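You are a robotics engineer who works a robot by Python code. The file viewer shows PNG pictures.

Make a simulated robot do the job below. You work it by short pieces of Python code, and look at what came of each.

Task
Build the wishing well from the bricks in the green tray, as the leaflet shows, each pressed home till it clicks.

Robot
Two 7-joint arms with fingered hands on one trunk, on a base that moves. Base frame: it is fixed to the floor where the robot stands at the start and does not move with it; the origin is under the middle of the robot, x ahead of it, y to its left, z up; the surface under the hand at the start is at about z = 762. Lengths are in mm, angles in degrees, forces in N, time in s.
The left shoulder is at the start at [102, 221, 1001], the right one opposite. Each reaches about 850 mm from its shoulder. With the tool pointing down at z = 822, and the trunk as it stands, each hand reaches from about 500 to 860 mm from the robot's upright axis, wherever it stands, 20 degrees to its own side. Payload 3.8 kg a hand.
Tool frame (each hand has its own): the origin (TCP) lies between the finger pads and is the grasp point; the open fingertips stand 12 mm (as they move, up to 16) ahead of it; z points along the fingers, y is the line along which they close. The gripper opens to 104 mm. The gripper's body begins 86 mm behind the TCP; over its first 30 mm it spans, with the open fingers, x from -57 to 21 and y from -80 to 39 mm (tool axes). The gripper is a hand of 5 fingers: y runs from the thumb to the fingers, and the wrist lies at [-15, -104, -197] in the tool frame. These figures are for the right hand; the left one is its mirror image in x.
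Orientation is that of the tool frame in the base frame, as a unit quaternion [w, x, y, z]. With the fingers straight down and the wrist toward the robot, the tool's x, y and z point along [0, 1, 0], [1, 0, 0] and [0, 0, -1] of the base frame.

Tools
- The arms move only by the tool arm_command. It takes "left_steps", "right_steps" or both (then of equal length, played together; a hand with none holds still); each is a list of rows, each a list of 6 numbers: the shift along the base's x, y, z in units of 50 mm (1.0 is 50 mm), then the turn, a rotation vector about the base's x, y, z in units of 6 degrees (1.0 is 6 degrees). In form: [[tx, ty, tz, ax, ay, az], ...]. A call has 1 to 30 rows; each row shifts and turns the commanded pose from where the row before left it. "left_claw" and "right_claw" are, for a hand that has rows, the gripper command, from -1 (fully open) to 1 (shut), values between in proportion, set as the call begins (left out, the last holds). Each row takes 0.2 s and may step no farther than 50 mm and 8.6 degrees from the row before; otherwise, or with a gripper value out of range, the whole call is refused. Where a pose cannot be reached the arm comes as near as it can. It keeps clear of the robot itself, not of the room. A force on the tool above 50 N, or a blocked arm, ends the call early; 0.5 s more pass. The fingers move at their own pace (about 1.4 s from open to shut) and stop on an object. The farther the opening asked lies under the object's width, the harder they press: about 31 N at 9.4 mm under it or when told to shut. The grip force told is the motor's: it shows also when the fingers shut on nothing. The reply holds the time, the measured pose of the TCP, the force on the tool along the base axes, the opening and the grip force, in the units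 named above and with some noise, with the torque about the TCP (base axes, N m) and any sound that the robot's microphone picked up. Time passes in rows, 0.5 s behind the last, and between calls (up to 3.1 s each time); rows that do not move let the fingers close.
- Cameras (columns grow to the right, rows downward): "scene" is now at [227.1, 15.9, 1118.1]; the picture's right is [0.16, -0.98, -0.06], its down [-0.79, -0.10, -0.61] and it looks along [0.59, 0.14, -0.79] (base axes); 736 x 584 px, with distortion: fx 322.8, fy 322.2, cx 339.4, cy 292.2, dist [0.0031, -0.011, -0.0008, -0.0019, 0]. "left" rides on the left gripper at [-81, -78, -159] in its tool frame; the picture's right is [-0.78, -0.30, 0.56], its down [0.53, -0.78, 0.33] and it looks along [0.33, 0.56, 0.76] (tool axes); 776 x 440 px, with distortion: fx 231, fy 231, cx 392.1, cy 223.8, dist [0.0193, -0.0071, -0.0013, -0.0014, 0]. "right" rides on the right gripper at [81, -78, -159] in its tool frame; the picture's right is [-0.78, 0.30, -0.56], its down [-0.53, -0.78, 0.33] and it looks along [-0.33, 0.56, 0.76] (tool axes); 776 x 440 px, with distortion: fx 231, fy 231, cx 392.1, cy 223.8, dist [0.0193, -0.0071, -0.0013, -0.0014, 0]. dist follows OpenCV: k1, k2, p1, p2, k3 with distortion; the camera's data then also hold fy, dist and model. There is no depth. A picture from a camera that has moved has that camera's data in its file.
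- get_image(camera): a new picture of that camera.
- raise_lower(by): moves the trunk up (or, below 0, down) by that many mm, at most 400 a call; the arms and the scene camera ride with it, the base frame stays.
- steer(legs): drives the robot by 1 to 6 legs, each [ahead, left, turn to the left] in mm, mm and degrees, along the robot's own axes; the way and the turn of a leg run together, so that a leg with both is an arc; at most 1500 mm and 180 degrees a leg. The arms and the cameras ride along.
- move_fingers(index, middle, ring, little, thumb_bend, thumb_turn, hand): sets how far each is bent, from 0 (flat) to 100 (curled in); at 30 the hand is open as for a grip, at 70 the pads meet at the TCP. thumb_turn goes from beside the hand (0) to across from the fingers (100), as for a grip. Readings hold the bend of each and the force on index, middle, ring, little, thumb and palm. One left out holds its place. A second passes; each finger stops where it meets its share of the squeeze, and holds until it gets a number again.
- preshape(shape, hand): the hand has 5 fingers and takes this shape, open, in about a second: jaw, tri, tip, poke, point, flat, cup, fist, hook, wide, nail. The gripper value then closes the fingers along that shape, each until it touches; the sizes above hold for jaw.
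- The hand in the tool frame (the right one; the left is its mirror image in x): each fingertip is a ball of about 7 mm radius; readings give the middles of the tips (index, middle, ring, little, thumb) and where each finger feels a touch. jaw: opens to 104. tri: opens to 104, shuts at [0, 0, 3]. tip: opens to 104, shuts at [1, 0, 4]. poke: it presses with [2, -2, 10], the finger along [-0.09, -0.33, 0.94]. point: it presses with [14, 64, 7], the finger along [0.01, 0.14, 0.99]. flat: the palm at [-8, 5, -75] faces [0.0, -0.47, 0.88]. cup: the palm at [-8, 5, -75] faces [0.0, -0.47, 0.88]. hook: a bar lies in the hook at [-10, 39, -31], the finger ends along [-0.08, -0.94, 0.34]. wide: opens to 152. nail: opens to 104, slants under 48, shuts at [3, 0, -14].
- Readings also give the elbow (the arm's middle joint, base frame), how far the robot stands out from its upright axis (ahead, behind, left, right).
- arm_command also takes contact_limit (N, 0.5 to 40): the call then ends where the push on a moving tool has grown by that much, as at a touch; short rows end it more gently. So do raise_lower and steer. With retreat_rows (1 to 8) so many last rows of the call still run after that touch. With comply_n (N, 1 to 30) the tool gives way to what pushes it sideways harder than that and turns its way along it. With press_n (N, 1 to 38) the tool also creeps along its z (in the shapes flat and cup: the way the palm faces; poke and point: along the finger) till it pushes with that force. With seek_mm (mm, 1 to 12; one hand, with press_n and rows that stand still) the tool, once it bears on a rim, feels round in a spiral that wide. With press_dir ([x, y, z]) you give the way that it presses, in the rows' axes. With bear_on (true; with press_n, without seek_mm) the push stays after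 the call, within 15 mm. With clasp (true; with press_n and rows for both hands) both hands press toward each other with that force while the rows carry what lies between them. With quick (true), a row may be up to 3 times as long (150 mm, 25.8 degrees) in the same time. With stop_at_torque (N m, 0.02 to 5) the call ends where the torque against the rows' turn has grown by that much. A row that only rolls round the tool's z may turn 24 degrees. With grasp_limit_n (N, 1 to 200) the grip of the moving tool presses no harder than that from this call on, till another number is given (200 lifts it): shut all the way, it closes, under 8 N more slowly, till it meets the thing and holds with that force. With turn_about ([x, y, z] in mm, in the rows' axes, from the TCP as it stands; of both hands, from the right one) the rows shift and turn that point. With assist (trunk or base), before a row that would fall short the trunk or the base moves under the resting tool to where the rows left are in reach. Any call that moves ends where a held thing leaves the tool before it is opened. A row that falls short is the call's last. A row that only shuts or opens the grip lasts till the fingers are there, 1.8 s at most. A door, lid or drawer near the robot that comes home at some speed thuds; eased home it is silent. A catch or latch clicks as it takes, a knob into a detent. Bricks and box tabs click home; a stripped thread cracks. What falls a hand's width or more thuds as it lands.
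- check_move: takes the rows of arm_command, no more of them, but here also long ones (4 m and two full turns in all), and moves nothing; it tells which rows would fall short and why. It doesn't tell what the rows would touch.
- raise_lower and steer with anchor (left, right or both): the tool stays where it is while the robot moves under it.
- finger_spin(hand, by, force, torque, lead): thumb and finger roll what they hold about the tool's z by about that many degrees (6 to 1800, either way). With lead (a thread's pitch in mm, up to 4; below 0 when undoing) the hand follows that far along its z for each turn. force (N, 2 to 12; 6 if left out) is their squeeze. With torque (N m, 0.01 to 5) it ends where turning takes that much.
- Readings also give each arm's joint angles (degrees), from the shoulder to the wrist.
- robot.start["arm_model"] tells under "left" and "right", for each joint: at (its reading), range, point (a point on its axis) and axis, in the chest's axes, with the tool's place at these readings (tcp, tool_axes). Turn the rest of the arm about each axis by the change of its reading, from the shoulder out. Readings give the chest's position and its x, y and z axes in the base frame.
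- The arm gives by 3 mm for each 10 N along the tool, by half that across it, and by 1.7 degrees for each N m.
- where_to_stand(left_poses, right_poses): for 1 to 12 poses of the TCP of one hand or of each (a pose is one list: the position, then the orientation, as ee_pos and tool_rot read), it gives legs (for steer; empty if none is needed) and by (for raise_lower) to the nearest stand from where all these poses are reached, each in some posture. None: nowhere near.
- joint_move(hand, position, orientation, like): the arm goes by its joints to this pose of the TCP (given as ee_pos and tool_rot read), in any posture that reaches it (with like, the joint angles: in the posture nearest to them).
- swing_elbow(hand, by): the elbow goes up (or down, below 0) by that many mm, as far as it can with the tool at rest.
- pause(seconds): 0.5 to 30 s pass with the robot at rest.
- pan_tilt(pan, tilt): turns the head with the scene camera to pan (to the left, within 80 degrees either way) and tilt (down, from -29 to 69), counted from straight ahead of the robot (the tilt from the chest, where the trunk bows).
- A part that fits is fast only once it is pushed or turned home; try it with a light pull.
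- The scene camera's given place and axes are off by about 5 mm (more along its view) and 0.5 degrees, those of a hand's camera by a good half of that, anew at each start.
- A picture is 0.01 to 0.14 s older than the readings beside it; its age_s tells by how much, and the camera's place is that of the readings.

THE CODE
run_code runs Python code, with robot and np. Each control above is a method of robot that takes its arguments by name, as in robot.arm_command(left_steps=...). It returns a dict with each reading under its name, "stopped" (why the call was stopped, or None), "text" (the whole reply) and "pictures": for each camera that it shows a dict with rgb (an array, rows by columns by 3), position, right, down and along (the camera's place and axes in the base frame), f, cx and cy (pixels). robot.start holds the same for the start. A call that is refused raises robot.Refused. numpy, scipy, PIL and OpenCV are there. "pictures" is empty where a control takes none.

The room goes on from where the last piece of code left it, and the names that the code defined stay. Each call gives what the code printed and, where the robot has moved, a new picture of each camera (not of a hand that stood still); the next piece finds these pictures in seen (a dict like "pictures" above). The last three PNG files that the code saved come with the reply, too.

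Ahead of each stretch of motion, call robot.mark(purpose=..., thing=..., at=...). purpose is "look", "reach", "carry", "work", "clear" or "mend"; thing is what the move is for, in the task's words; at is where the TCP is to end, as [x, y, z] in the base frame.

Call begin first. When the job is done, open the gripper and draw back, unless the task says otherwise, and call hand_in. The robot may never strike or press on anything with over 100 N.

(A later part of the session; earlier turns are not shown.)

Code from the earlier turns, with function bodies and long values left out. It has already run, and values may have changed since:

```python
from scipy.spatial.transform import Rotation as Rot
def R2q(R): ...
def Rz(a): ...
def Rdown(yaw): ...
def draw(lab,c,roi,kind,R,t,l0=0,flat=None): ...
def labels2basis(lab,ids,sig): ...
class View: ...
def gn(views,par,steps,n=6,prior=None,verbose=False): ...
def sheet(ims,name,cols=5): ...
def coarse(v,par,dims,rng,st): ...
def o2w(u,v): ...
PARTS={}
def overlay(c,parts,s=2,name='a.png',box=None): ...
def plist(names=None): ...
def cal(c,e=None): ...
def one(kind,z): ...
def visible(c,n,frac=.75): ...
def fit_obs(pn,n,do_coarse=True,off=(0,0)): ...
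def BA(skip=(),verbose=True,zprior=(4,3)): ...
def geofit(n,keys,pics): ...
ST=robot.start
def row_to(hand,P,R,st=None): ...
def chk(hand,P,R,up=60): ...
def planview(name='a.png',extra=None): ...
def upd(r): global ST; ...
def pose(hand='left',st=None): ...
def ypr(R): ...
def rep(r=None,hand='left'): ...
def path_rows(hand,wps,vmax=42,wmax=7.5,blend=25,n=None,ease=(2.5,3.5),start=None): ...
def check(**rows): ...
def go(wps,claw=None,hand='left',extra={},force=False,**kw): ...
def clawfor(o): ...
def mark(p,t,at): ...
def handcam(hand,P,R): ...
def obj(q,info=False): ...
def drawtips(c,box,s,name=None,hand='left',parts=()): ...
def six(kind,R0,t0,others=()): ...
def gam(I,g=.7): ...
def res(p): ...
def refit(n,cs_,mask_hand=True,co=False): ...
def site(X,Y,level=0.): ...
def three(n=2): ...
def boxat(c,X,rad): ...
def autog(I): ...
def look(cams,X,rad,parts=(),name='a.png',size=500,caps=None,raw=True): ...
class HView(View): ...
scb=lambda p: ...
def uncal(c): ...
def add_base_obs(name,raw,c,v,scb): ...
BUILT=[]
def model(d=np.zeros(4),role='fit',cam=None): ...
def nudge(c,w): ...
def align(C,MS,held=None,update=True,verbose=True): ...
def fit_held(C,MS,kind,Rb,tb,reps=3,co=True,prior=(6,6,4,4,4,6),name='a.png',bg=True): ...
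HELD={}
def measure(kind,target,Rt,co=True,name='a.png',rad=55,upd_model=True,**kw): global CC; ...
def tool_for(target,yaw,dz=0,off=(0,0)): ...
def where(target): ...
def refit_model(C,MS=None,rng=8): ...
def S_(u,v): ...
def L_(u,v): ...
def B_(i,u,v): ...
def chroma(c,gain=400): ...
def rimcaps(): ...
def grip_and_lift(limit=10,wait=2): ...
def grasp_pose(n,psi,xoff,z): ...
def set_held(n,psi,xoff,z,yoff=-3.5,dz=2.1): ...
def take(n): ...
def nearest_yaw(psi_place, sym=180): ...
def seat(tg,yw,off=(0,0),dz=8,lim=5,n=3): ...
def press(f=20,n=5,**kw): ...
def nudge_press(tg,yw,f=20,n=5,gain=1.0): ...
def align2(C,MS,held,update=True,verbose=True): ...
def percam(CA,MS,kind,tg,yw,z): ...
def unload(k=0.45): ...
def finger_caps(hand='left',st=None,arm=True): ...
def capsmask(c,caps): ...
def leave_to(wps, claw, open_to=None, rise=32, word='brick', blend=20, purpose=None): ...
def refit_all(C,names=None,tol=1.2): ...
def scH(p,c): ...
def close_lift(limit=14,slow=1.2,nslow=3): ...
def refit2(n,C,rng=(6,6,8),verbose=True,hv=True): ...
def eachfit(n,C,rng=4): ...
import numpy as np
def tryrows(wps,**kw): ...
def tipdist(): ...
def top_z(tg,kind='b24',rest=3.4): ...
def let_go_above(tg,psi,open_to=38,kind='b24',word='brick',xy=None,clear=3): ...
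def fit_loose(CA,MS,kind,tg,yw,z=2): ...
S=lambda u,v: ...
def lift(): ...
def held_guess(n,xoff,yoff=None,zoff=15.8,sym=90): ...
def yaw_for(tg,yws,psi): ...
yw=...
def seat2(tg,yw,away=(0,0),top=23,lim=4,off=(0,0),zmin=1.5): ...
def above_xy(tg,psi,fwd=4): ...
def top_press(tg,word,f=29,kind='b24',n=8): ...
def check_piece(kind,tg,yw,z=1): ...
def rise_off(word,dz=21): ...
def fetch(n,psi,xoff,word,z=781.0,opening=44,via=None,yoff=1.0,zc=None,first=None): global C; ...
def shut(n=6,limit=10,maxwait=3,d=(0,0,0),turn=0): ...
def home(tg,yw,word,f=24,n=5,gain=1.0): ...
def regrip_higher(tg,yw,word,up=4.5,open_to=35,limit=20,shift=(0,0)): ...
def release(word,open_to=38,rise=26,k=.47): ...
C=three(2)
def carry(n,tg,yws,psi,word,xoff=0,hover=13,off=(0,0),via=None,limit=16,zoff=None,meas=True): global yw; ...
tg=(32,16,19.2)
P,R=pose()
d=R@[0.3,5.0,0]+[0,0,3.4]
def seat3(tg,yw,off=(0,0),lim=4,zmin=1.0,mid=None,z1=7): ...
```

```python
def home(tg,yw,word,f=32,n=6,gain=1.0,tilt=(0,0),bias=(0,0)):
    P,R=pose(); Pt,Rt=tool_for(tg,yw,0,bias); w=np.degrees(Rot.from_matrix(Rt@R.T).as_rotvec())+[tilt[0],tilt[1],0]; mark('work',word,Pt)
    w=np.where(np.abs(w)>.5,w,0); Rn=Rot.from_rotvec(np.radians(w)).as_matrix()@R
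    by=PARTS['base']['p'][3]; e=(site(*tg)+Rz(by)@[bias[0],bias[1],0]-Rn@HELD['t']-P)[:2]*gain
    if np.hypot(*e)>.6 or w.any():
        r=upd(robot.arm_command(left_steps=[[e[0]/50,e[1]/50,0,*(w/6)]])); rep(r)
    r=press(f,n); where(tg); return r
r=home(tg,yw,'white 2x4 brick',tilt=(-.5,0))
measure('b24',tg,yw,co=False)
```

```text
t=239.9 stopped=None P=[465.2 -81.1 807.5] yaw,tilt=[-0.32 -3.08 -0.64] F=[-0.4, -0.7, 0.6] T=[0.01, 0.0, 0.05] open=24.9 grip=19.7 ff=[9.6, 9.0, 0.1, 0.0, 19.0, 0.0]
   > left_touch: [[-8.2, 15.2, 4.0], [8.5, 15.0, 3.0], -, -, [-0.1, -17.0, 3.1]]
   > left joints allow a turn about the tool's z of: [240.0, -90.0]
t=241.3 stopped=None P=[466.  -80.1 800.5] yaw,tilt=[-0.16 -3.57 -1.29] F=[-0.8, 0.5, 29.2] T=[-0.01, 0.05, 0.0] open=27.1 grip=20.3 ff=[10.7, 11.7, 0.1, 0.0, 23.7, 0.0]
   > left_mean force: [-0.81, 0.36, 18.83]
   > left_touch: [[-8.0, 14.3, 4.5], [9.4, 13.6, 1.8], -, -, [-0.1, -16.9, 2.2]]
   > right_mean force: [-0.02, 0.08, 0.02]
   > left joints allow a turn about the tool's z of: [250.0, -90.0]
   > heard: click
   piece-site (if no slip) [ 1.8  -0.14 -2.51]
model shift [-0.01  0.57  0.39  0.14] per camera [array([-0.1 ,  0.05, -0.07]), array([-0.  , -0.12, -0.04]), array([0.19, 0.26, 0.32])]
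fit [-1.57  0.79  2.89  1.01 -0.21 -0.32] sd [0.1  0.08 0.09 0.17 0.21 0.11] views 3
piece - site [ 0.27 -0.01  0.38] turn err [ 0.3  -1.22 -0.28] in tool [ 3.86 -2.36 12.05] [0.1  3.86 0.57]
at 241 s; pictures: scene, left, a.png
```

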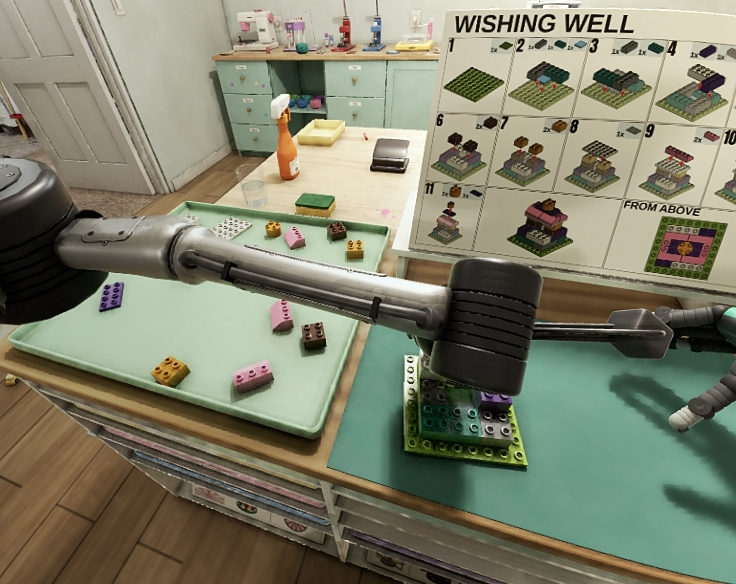

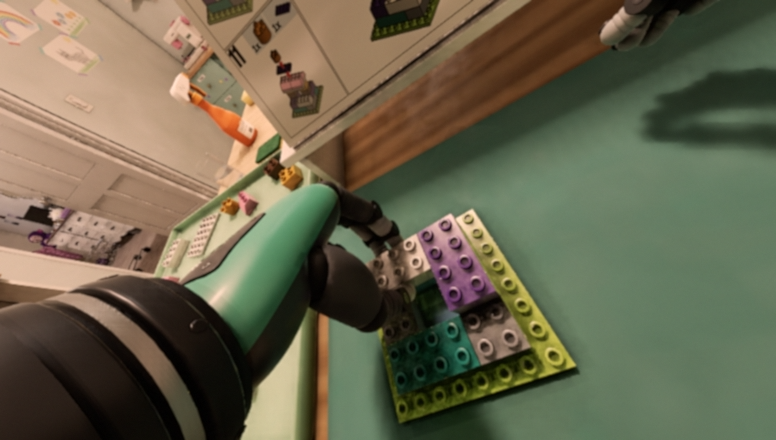

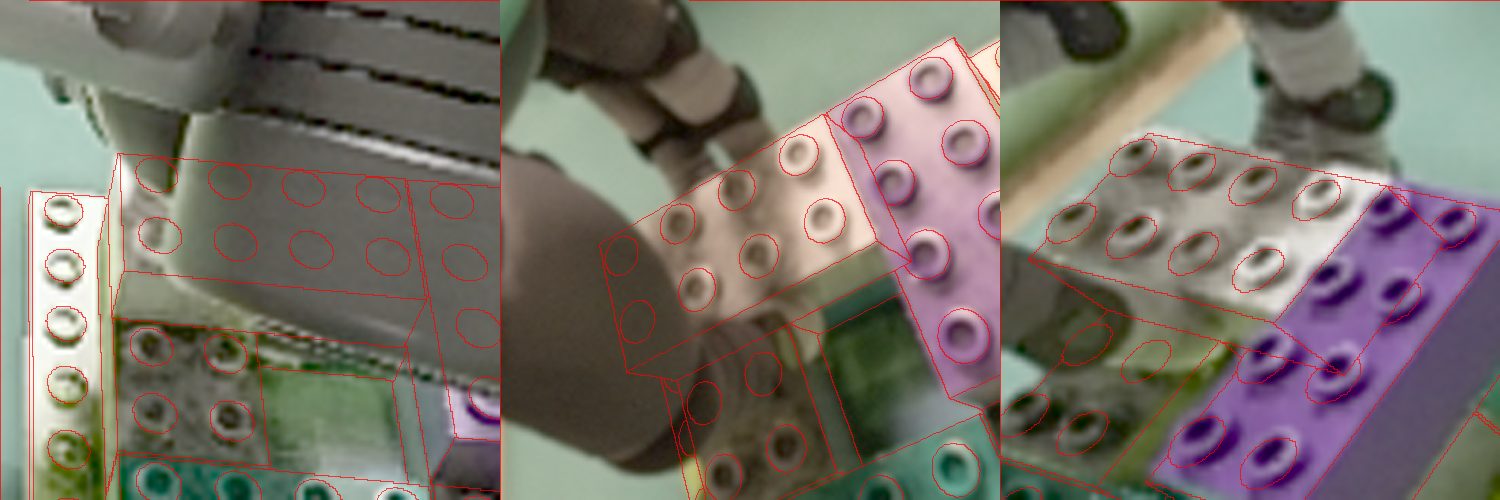

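```python
BUILT.append(('F','b24',32,16,19.2,90)); take('white2')
release('white 2x4 brick',42,k=.5)
C=three(2); 
for psi in(66,-114,-24,46):
    g=PARTS['white1']['p']; print(psi,chk('left',np.r_[g[:2],780],Rdown(psi)))
g=PARTS['white1']['p']; print(robot.where_to_stand(left_poses=[[g[0],g[1],779]+R2q(Rdown(-114)),[g[0],g[1],830]+R2q(Rdown(-114))])['text'])
print(robot.where_to_stand(left_poses=[[g[0],g[1],779]+R2q(Rdown(66)),[g[0],g[1],830]+R2q(Rdown(66))])['text'])
E=fetch('purple2',PARTS['purple2']['p'][3]-90,3.5,'purple 2x4 brick',z=780,yoff=0,zc=850)
```

```text
t=242.2 stopped=None P=[464.9 -79.8 802. ] yaw,tilt=[ 0.   -3.32 -1.05] F=[2.6, 0.2, 3.8] T=[0.05, -0.07, -0.01] open=25.9 grip=19.9 ff=[10.2, 9.9, 0.0, 0.0, 18.1, 0.0]
   > left_touch: [[-7.7, 14.9, 3.5], [8.8, 15.0, 2.7], -, -, [0.2, -17.3, 1.6]]
   > left joints allow a turn about the tool's z of: [250.0, -90.0]
t=243.6 stopped=None P=[464.2 -79.6 826.6] yaw,tilt=[ 0.   -3.24 -0.97] F=[-0.1, 0.7, -0.4] T=[0.02, 0.0, 0.02] open=42.1 grip=0.1 ff=[0.0, 0.1, 0.1, 0.0, 0.1, 0.0]
   > left joints allow a turn about the tool's z of: [240.0, -90.0]
66 (False, 'left hand would fall short: row 1, 2 (row 1: the arm is stretched; short by 20.0 mm and 2.0 degrees; the last pose is in reach with the trunk moved by -50.0 mm; with assist the robot looks for a place from which the rows are in reach)')
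-114 (False, 'left hand would fall short: row 1, 2 (row 1: the arm is stretched; short by 170.0 mm and 31.0 degrees; no clear posture reaches the last pose from here; it does with the base 300.0 mm ahead and 0.0 to the left; with assist the robot looks for a place from which the rows are in reach)')
-24 (False, 'left hand would fall short: row 1, 2 (row 1: the arm is stretched; short by 36.0 mm and 1.0 degrees; the last pose is in reach with the trunk moved by -100.0 mm; with assist the robot looks for a place from which the rows are in reach)')
46 (True, 'every row is in reach')
legs: [[150.0, 450.0, 0.0], [0.0, 0.0, -30.0]]
by: 0.0
legs: [[75.0, 225.0, 0.0], [0.0, 0.0, -15.0]]
by: -100.0
t=247.0 stopped=None P=[651.  353.3 779.9] yaw,tilt=[-9.73 -0.13  0.34] F=[0.3, -0.2, 0.5] T=[0.02, 0.0, -0.02] open=42.9 grip=0.1 ff=[0.1, 0.0, 0.0, 0.0, 0.1, 0.1]
   > left joints allow a turn about the tool's z of: [80.0, -140.0]
purple2 scene [650.45 356.49  81.72] in tool [ 3.09 -1.02 12.58]
purple2 left [656.18 358.82  80.63] in tool [ 6.35  4.24 12.54]
at 247 s; pictures: scene, left, a.png
```

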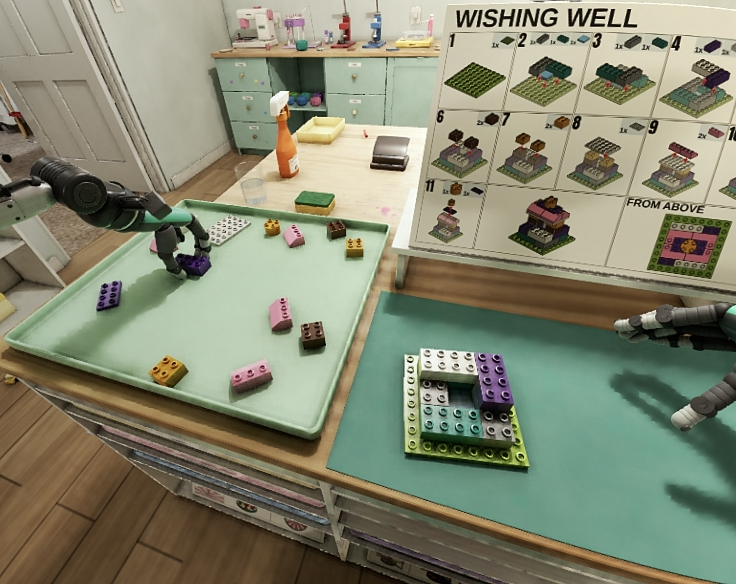

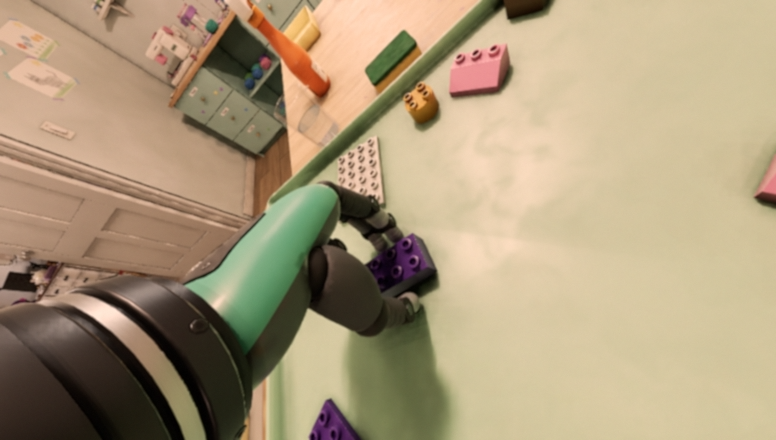

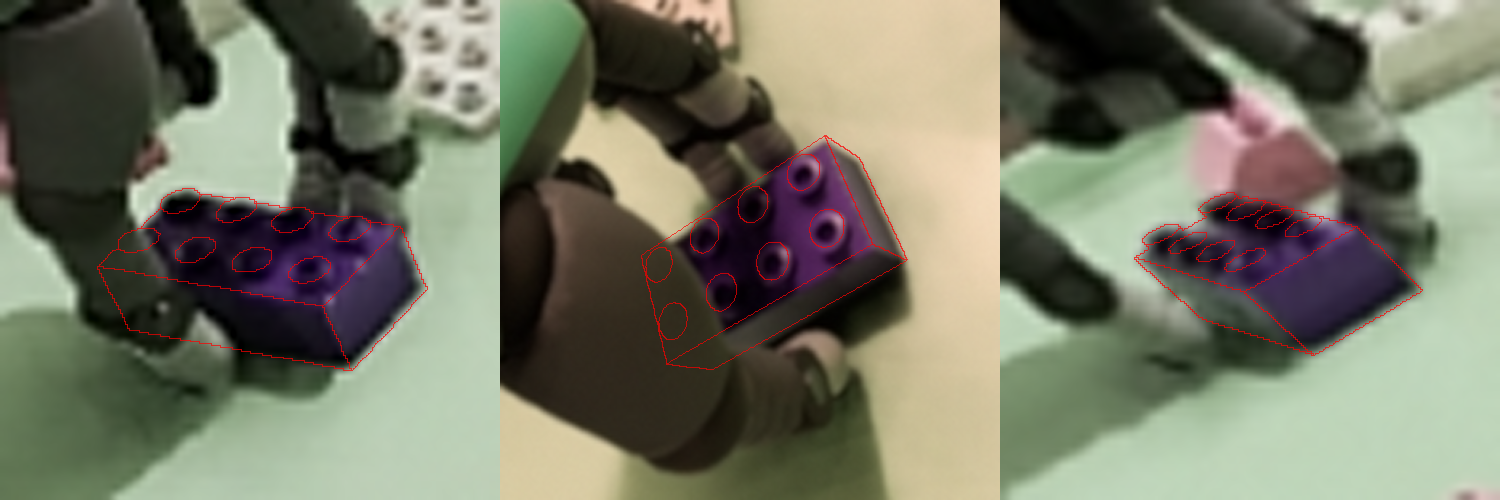

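```python
tg=(-16,32,19.2)
if shut(d=(-.4,0,3.6),turn=.8,n=7): carry('purple2',tg,(0,180),90,'purple 2x4 brick',xoff=3.5,off=(-4.5,0),limit=22)
print(ST['left_joint angles'],ST['left_elbow'])
```

```text
t=248.8 stopped=None P=[651.8 353.3 783. ] yaw,tilt=[-8.76 -0.3   0.35] F=[-0.3, -0.6, -0.1] T=[0.0, 0.02, -0.03] open=24.9 grip=10.0 ff=[5.8, 4.4, 0.0, 0.1, 10.1, 0.0]
   > left_mean force: [-0.4, 0.04, 0.3]
   > left_touch: [[-9.6, 13.5, 4.0], [9.9, 13.9, 3.8], -, -, [0.3, -17.7, 3.4]]
   > right_mean force: [-0.05, -0.04, 0.23]
   > left joints allow a turn about the tool's z of: [80.0, -140.0]
tipdist 42.0 [ 18.5  18.7 -23.4]
t=249.8 stopped=None P=[649.8 351.5 811.1] yaw,tilt=[-8.76 -0.31  0.19] F=[0.0, -0.2, 0.8] T=[-0.01, 0.02, 0.01] open=25.0 grip=10.6 ff=[5.7, 4.4, 0.0, 0.1, 10.1, 0.0]
   > left_touch: [[-8.7, 12.2, 4.2], [9.2, 13.8, 3.7], -, -, [-0.6, -18.8, 2.8]]
   > left joints allow a turn about the tool's z of: [80.0, -140.0]
tipdist 42.0
t=254.1 stopped=None P=[413.5 -58.1 815.2] yaw,tilt=[89.54  0.    0.11] F=[0.3, -0.3, -0.1] T=[-0.03, -0.01, 0.03] open=21.3 grip=22.2 ff=[12.4, 9.9, 0.0, 0.0, 22.5, 0.0]
   > left_touch: [[-9.2, 12.9, 3.7], [7.9, 14.2, 3.8], -, -, [-0.9, -18.3, 3.8]]
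   > left joints allow a turn about the tool's z of: [150.0, -10.0]
model shift [-0.09 -0.52  0.09  0.05] per camera [array([-0.24,  0.45, -0.25]), array([ 0.2 , -0.11, -0.08]), array([-0.24,  0.11,  0.07])]
fit [ 1.48  2.15 -0.51  0.21  0.68 -2.68] sd [0.03 0.04 0.03 0.1  0.06 0.06] views 3
piece - site [-4.24  2.12 10.7 ] turn err [ 0.22  0.79 -2.78] in tool [ 2.04 -0.94 16.71] [-0.21  0.68  2.68]
[143.8, -12.9, -117.4, 88.8, 125.7, -98.0, 172.6] [336.6, 130.9, 1153.6]
at 254 s; pictures: scene, left, a.png
```

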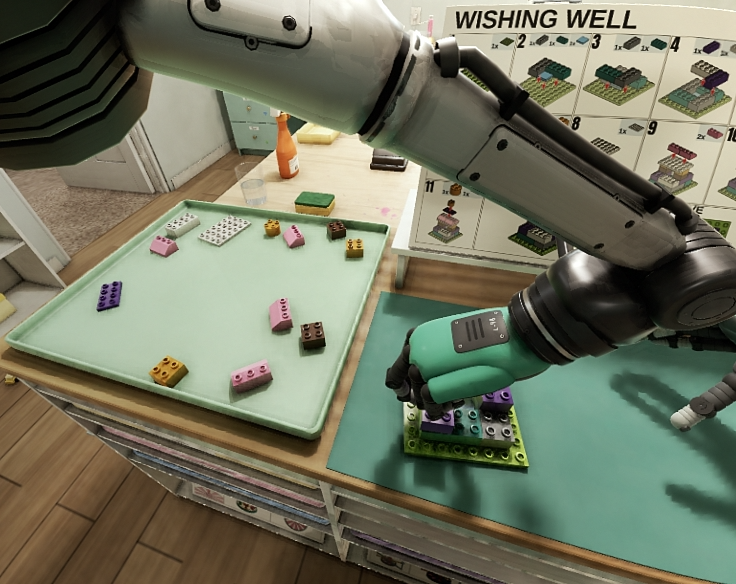

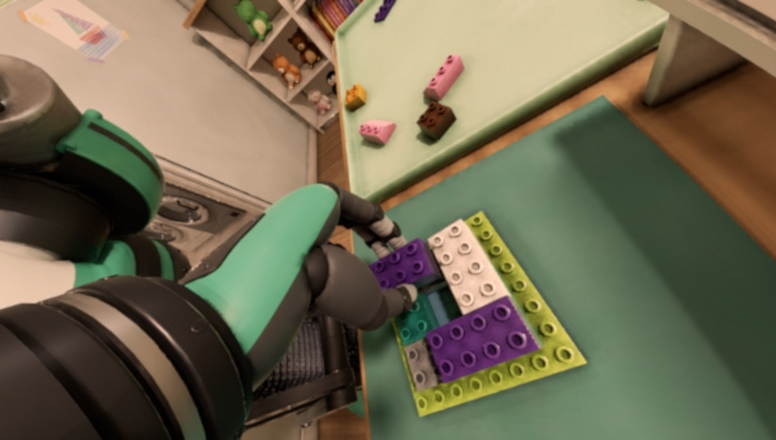

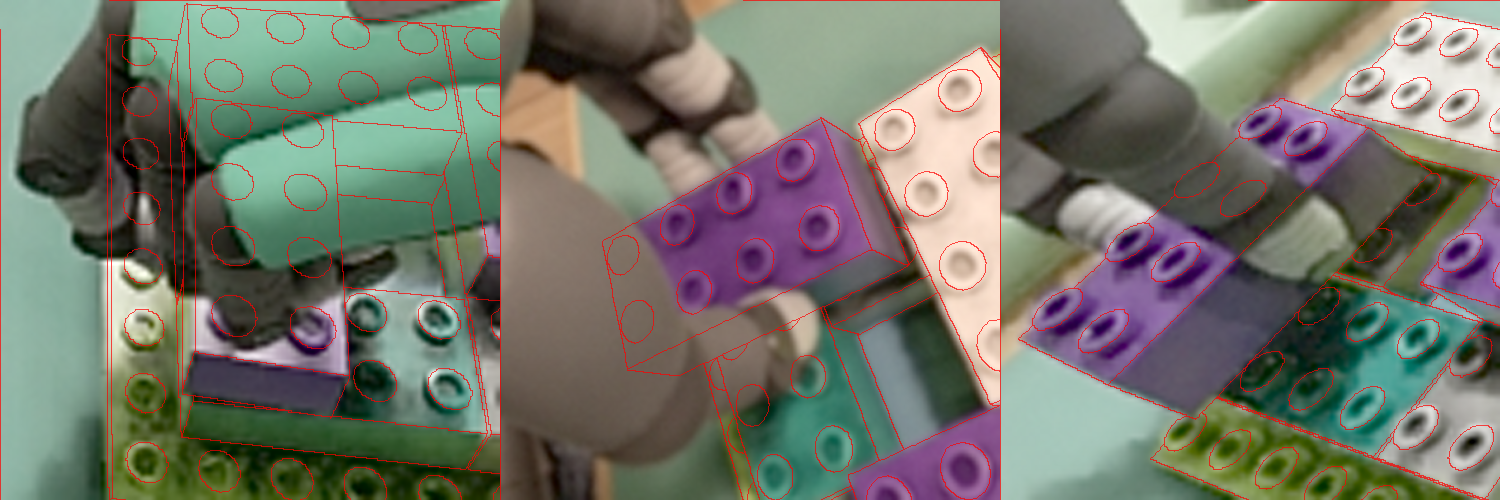

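```python
seat3(tg,yw,off=(-.2,0))
measure('b24',tg,yw,co=False)
```

```text
t=255.9 stopped=stopped in row 5 (left hand): the force on the tool changed by as much as was asked; the commanded pose now lies on the row's line, as far along as the tool got P=[418.6 -59.4 808.2] yaw,tilt=[92.41 -0.22 -0.58] F=[0.6, 0.1, 1.9] T=[-0.07, -0.03, -0.06] open=21.2 grip=21.8 ff=[12.4, 10.2, 0.0, 0.0, 22.7, 0.1]
   > left_touch: [[-9.7, 12.6, 4.7], [7.6, 14.1, 3.7], -, -, [-1.2, -17.5, 1.8]]
   > left joints allow a turn about the tool's z of: [150.0, 0.0]
   > stopped in row 5 (left hand): the force on the tool changed by as much as was asked; the commanded pose now lies on the row's line, as far along as the tool got
   piece-site (if no slip) [1.12 0.69 3.68]
model shift [-0.42 -0.26  0.17 -0.03] per camera [array([ 0.03,  0.55, -0.14]), array([ 0.01, -0.05, -0.02]), array([0.1 , 0.05, 0.08])]
fit [-1.31 -1.69 -0.23 -0.92 -0.33 -1.03] sd [0.04 0.05 0.04 0.12 0.08 0.07] views 3
piece - site [ 0.23 -0.75  3.45] turn err [-0.94 -0.22 -0.92] in tool [ 3.42 -2.56 16.93] [0.72 0.38 3.7 ]
at 256 s; pictures: scene, left, a.png
```

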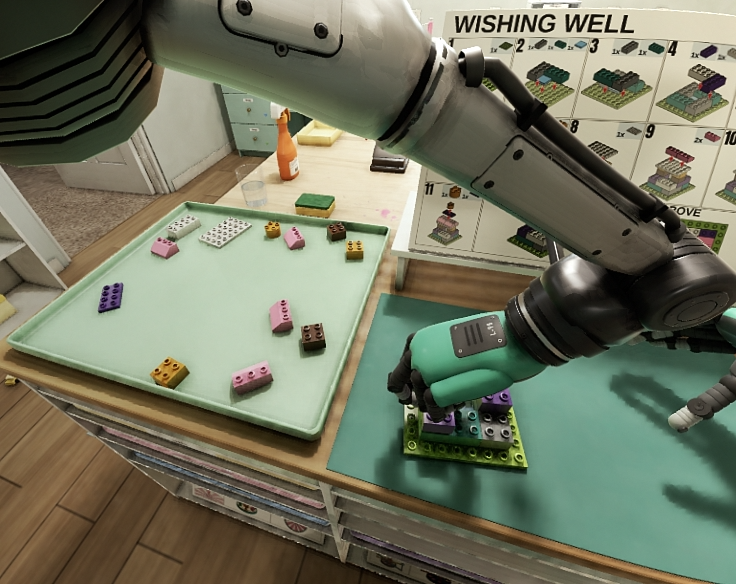

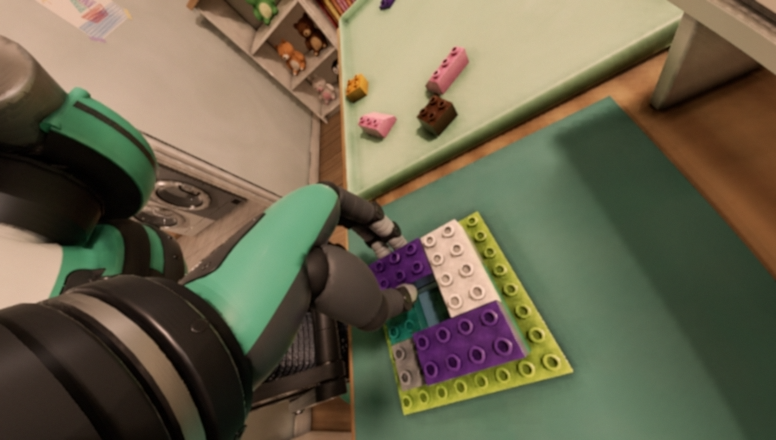

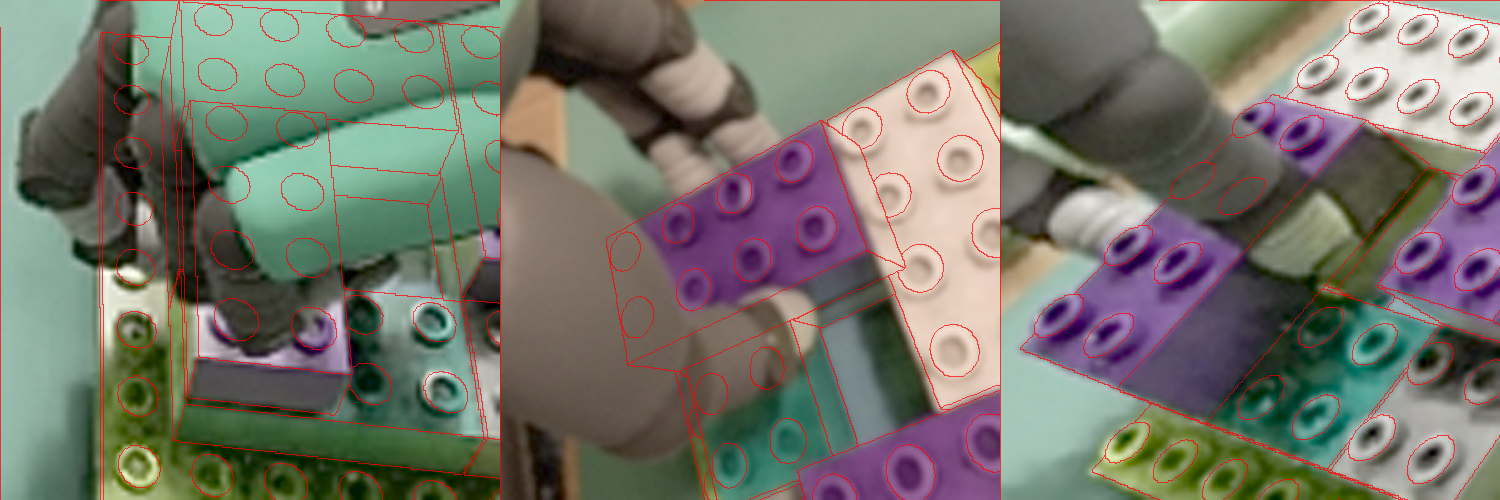

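```python
r=home(tg,yw,'purple 2x4 brick',gain=.8)
measure('b24',tg,yw,co=False)
```

```text
t=256.3 stopped=None P=[418.7 -59.6 808.2] yaw,tilt=[93.32  0.24 -0.45] F=[-0.6, 0.9, 2.3] T=[0.02, -0.04, -0.02] open=21.4 grip=21.9 ff=[12.1, 10.8, 0.0, 0.0, 22.6, 0.0]
   > left_touch: [[-9.5, 11.9, 4.0], [7.9, 14.4, 4.1], -, -, [-0.9, -17.8, 3.0]]
   > left joints allow a turn about the tool's z of: [150.0, 0.0]
t=257.9 stopped=None P=[419.6 -58.7 802.2] yaw,tilt=[93.44  0.38 -1.14] F=[0.0, 0.3, 29.4] T=[-0.04, -0.04, -0.01] open=23.2 grip=21.9 ff=[13.7, 13.2, 0.0, 0.0, 26.6, 0.1]
   > left_mean force: [0.61, -0.67, 21.28]
   > left_touch: [[-9.6, 13.0, 3.3], [7.8, 13.7, 3.0], -, -, [0.6, -19.5, 4.2]]
   > right_mean force: [-0.23, 0.02, -0.01]
   > left joints allow a turn about the tool's z of: [360.0, -10.0]
   > heard: click
   piece-site (if no slip) [ 1.44  0.08 -2.6 ]
model shift [-0.1   0.1  -0.    0.07] per camera [array([ 0.01,  0.48, -0.13]), array([-0.06,  0.  ,  0.02]), array([ 0.29, -0.15, -0.09])]
fit [-1.27 -0.07  2.77  0.73  0.36 -0.25] sd [0.04 0.05 0.03 0.11 0.07 0.06] views 3
piece - site [ 0.31 -0.09  0.17] turn err [ 0.38 -0.42 -0.21] in tool [ 4.64 -2.55 14.13] [-0.02  0.72  3.97]
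at 258 s; pictures: scene, left, a.png
```

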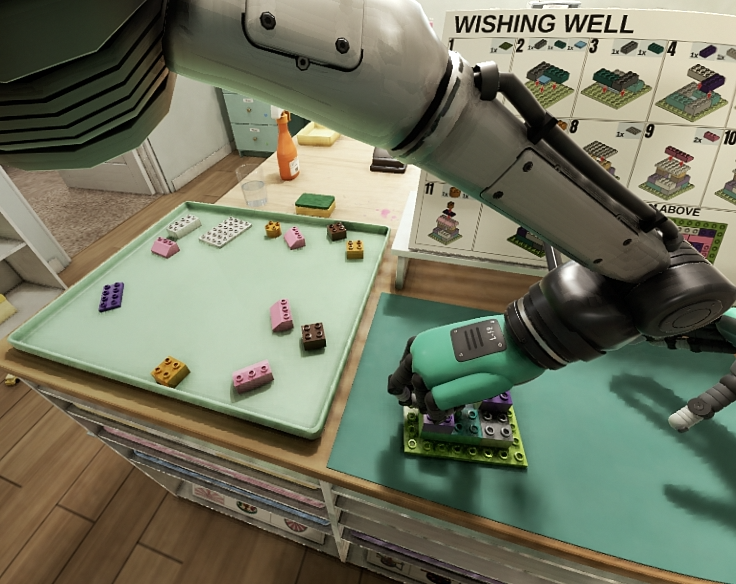

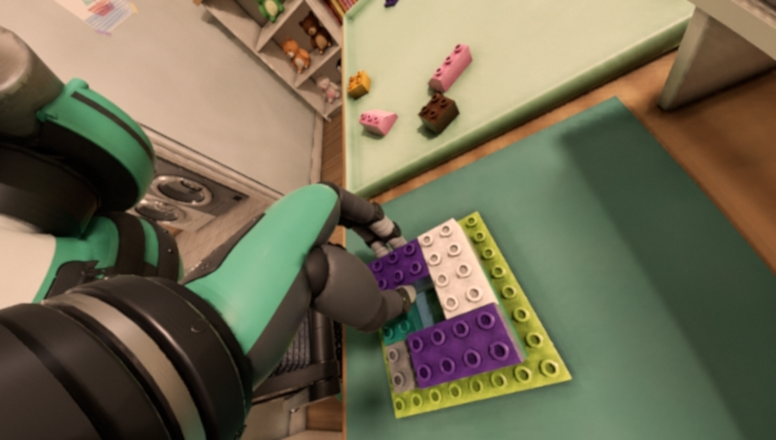

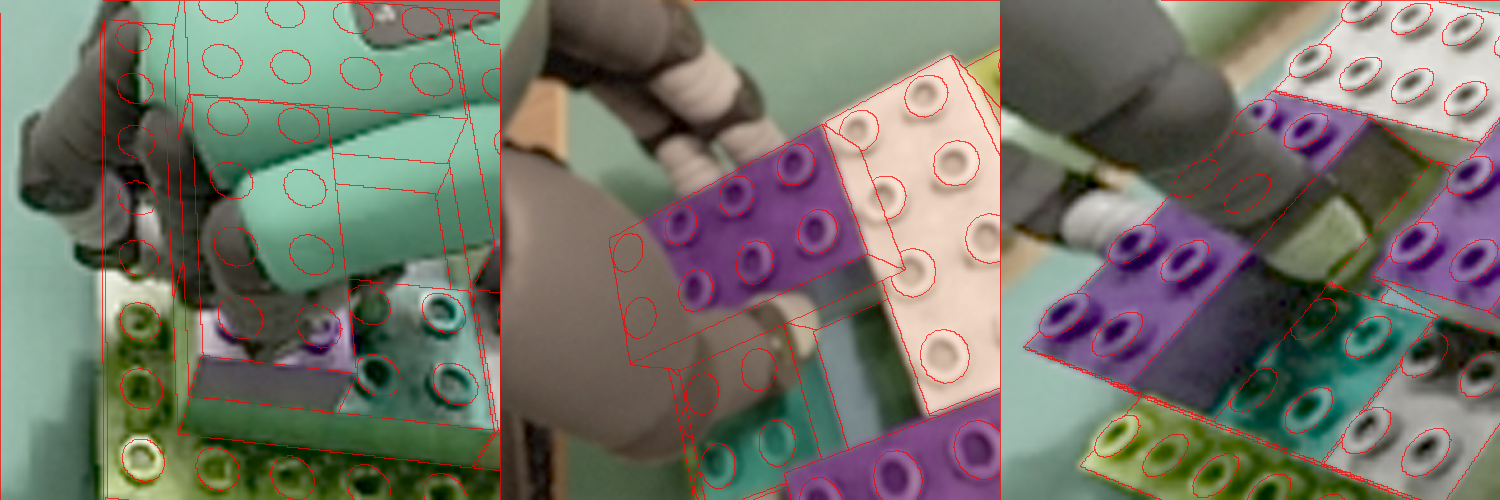

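```python
BUILT.append(('H','b24',-16,32,19.2,0)); take('purple2')
release('purple 2x4 brick',42,k=.52)
C=three(3); E=eachfit('white1',C[:1]); 
for n in['slope2','p46']: eachfit(n,C[:1])
g=PARTS['white1']['p']
def Rlean(psi,ay,ax=0): return Rdown(psi)@Rot.from_euler('y',ay,degrees=True).as_matrix()@Rot.from_euler('x',ax,degrees=True).as_matrix()
for ay in(-4,-6,-8,-10,-12,6):
    R=Rlean(g[3]+90,ay); Pg=np.r_[g[:2],779]-Rdown(g[3]+90)@[9,0,0]
    print(ay,(R@[15,-104,-197]).round(),chk('left',Pg,R,up=50)[1][:110])
```

```text
t=258.7 stopped=None P=[419.5 -59.  804.4] yaw,tilt=[93.21  0.59 -0.56] F=[-0.1, 0.4, -1.0] T=[0.05, 0.03, 0.01] open=21.9 grip=22.0 ff=[11.4, 10.0, 0.0, 0.0, 21.5, 0.1]
   > left_touch: [[-9.0, 13.1, 4.2], [8.0, 14.2, 4.0], -, -, [-0.2, -18.5, 3.2]]
   > left joints allow a turn about the tool's z of: [150.0, 0.0]
t=260.2 stopped=None P=[418.5 -60.4 831.7] yaw,tilt=[93.21  0.47 -0.56] F=[-0.1, -0.1, -0.8] T=[-0.01, 0.02, 0.01] open=40.9 grip=0.0 ff=[0.1, 0.1, 0.1, 0.0, 0.1, 0.0]
   > left joints allow a turn about the tool's z of: [350.0, 0.0]
white1 scene [782.19 438.65 -24.04] in tool [-390.34  477.39   72.06]
slope2 scene [ 704.29  442.25 -113.47] in tool [-312.78  485.35   71.33]
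p46 scene [777.29 343.4  -23.6 ] in tool [-380.13  382.57   71.22]
-4 [-69. -83. 195.] left hand would fall short: row 1, 2 (row 1: the arm is stretched; short by 18.0 mm and 1.0 degrees; the last 
-6 [-75. -80. 194.] left hand would fall short: row 1, 2 (row 1: the arm is stretched; short by 10.0 mm and 0.0 degrees; the last 
-8 [-81. -78. 193.] left hand would fall short: row 2 (row 2: the arm is stretched; short by 20.0 mm and 0.0 degrees; the last pos
-10 [-87. -75. 191.] every row is in reach
-12 [-93. -72. 190.] every row is in reach
6 [-37. -97. 197.] left hand would fall short: row 1, 2 (row 1: the arm is stretched; short by 59.0 mm and 2.0 degrees; the last
at 260 s; pictures: scene, left
```

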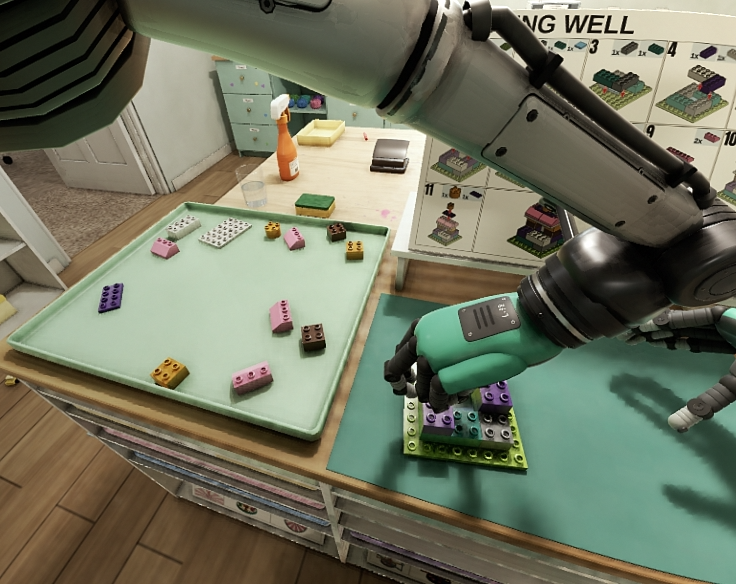

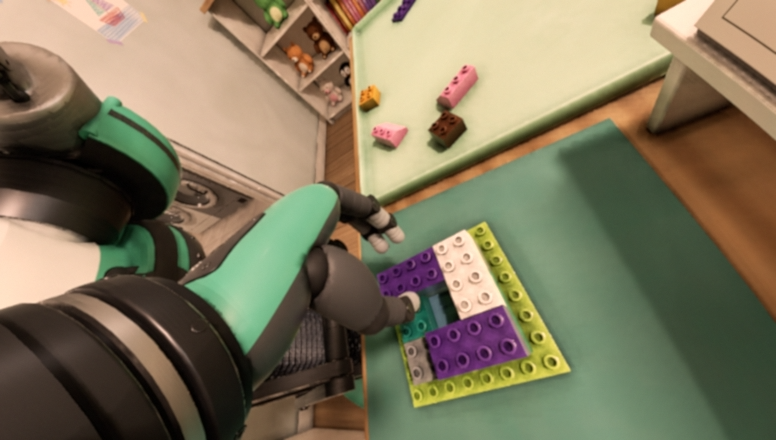

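```python
PARTS['white1']['p'][[0,1,3]]=[782.3,438.6,-24.05]; g=PARTS['white1']['p']
Rg=Rlean(g[3]+90,-10); Pg=np.r_[g[:2],780.5]-Rdown(g[3]+90)@[10,0,0]
Rp=Rlean(-180+PARTS['base']['p'][3],-10); Pp=site(-32,-6,19.2)+[0,0,15]
rows=[]
for P_,R_,P0,R0 in[(np.array([560,200,850.]),Rdown(0),*pose()),(np.array([450,20,850.]),Rdown(-100),np.array([560,200,850.]),Rdown(0)),(Pp+[0,0,35],Rp,np.array([450,20,850.]),Rdown(-100)),(Pp,Rp,Pp+[0,0,35],Rp)]:
    for k in range(5): rows.append(list(np.r_[(P_-P0)/250,np.degrees(Rot.from_matrix(R_@R0.T).as_rotvec())/30]))
r=robot.check_move(left_steps=rows); print(r['text'][:400])
if 'every row is in reach' in r['text']:
    P,R=pose(); mark('reach','white 2x4 brick',Pg)
    go([(P+[8,25,10],Rdown(86)),(np.array([490,130,845.]),Rdown(66)),(np.r_[Pg[:2]-[16,16],824],Rg),(np.r_[Pg[:2],803],Rg),(Pg,Rg)],claw=clawfor(42),extra=dict(grasp_limit_n=200),blend=14)
    C=three(2); E=eachfit('white1',C[:2]); look(C,g[:3]+[0,0,15],65,plist(['white1']),name='a.png',size=500,raw=False); print(ST['left_joint angles'])
```

```text
every row is in reach
left fingertips at the last pose, as now bent (base frame): [[371.0, -88.0, 801.0], [371.0, -105.0, 798.0], [405.0, -132.0, 856.0], [407.0, -145.0, 860.0], [428.0, -97.0, 800.0]]
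t=264.4 stopped=None P=[790.8 436.6 780.4] yaw,tilt=[65.89 -3.83 -9.16] F=[0.2, -0.6, 0.2] T=[0.03, -0.04, 0.0] open=41.3 grip=0.0 ff=[0.0, 0.6, 0.0, 0.0, 0.0, 0.0]
   > left_touch: [-, [13.3, 26.9, 11.8], -, -, -]
   > left joints allow a turn about the tool's z of: [70.0, 0.0]
white1 scene [782.09 439.16 -20.96] in tool [11.11 -1.27 11.33]
white1 left [781.89 438.01 -23.53] in tool [10.83 -2.4  11.38]
[109.9, 22.8, -115.4, 20.3, 81.2, -59.9, 76.0]
at 264 s; pictures: scene, left, a.png
```

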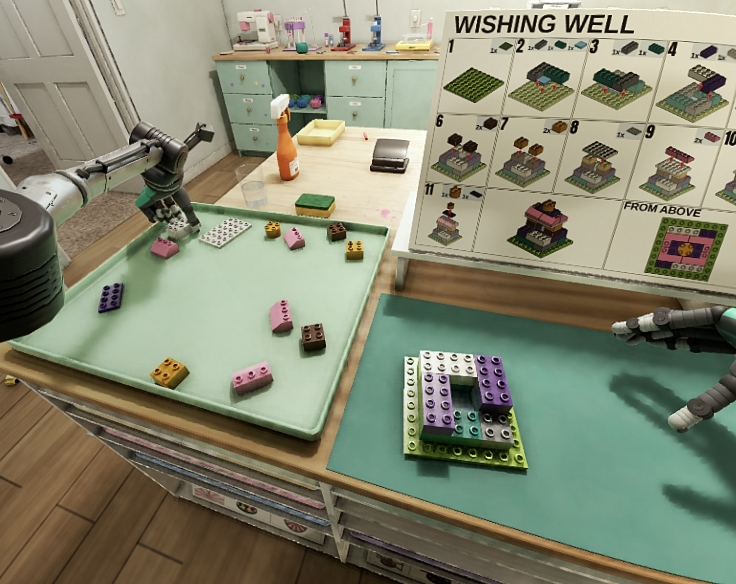

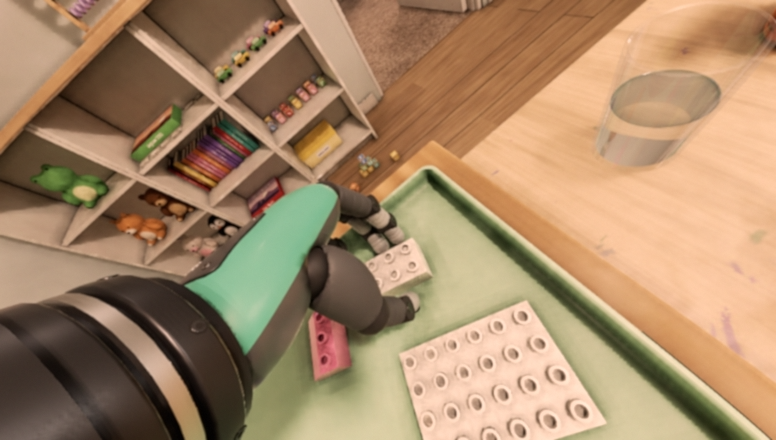

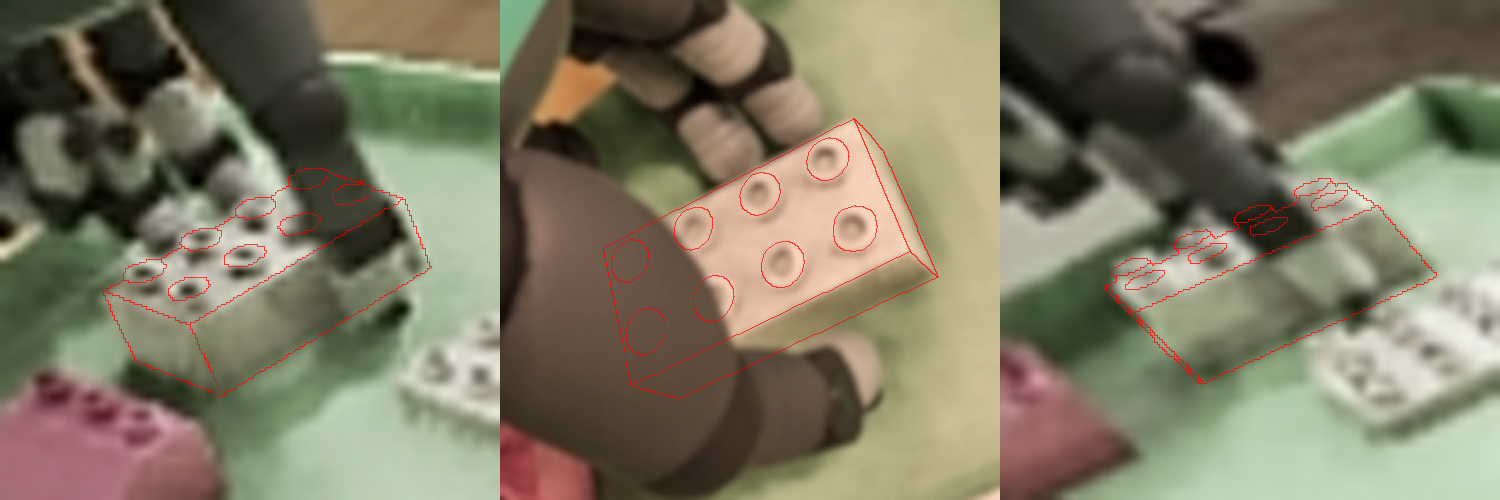

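```python
def held_guess(n,xoff,yoff=None,zoff=15.8,sym=90):
    P,R=pose(); Rd=Rdown(ypr(R)[0]); Hr=Rd.T@Rz(PARTS[n]['p'][3]); a=np.degrees(np.arctan2(Hr[1,0],Hr[0,0])); a=np.round(a/sym)*sym
    c,s=np.cos(np.radians(a)),np.sin(np.radians(a)); HELD['R']=R.T@Rd@np.array([[c,s,0],[s,-c,0],[0,0,-1.]])
    T=np.array(ST['left_fingertips']); y=((T[0,1]+T[1,1])/2+T[4,1])/2-.3 if yoff is None else yoff
    HELD['t']=R.T@Rd@np.array([xoff,y,zoff]); HELD['kind']=PARTS[n]['kind']; HELD['name']=n
tg=(-32,-16,19.2); P,R=pose(); d=Rdown(66)@[-.8,-1.5,0]+[0,0,3.8]
ok=shut(d=d,n=7)
if ok and ST['left_finger forces'][4]>4:
    held_guess('white1',10,zoff=pose()[0][2]-766.5); yw=yaw_for(tg,(90,-90),180); mark('carry','white 2x4 brick',tool_for(tg,yw,3)[0])
    P,R=pose()
    go([(P+[-2,-1,26],R),(P+[-35,-25,48],R),(np.array([650,310,846.]),Rlean(-5,-10))],claw=1,extra=dict(grasp_limit_n=26),blend=16,wmax=8,ease=(2.5,1.2))
    Ph,Rh=tool_for(tg,yw,27,(-3,-2)); print(Ph,ypr(Rh))
    go([(np.array([530,130,850.]),Rlean(-90,-10)),(Ph+[12,30,17],Rlean(-172,-10)),(Ph,Rh)],blend=16,wmax=8,ease=(1.2,3))
    measure('b24',tg,yw); print(ST['left_joint angles'])
```

```text
t=266.3 stopped=None P=[791.9 434.2 782.3] yaw,tilt=[65.89 -3.97 -9.24] F=[-0.1, -0.6, 0.2] T=[-0.02, 0.01, -0.01] open=24.9 grip=10.2 ff=[5.9, 3.7, 0.1, 0.0, 9.6, 0.0]
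   > left_mean force: [0.07, 0.06, 0.55]
   > left_touch: [[-8.3, 13.6, 4.9], [8.9, 14.6, 4.5], -, -, [0.1, -18.1, 2.8]]
   > right_mean force: [-0.09, -0.03, -0.14]
   > left joints allow a turn about the tool's z of: [70.0, 0.0]
tipdist 41.55 [ 18.   19.9 -22.6]
t=269.1 stopped=None P=[650.8 309.8 847. ] yaw,tilt=[-5.04 -9.96  0.52] F=[-0.3, 0.4, -0.4] T=[0.01, -0.01, 0.0] open=21.0 grip=26.4 ff=[14.4, 11.2, 0.0, 0.1, 25.6, 0.0]
   > left_touch: [[-9.9, 14.6, 3.6], [8.6, 15.0, 2.7], -, -, [0.4, -17.3, 2.7]]
   > left joints allow a turn about the tool's z of: [90.0, -140.0]
[ 393.75 -101.22  830.6 ] [179.69  10.06   0.1 ]
t=274.4 stopped=None P=[ 393.2 -100.3  830.3] yaw,tilt=[179.92  10.3   -0.09] F=[0.2, -0.1, -0.2] T=[0.06, -0.01, -0.01] open=20.9 grip=26.0 ff=[14.4, 11.0, 0.0, 0.0, 25.3, 0.0]
   > left_touch: [[-9.0, 14.3, 3.9], [8.7, 14.7, 3.1], -, -, [-0.1, -16.8, 3.2]]
   > left joints allow a turn about the tool's z of: [50.0, -160.0]
model shift [-0.22  0.36  0.51 -0.21] per camera [array([-0.04,  0.08, -0.05]), array([-0.05, -0.06,  0.02]), array([ 0.64, -0.08,  0.05])]
fit [-1.3   0.55 -0.64 -1.12 -0.97 -3.1 ] sd [0.05 0.05 0.04 0.11 0.16 0.07] views 3
piece - site [-4.48 -0.96 26.03] turn err [-0.89 -1.2  -2.67] in tool [12.18 -0.86 14.53] [ 1.41 11.18  3.  ]
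[114.8, -6.2, -94.8, 69.6, 132.1, -104.3, -97.6]
at 274 s; pictures: scene, left, a.png
```

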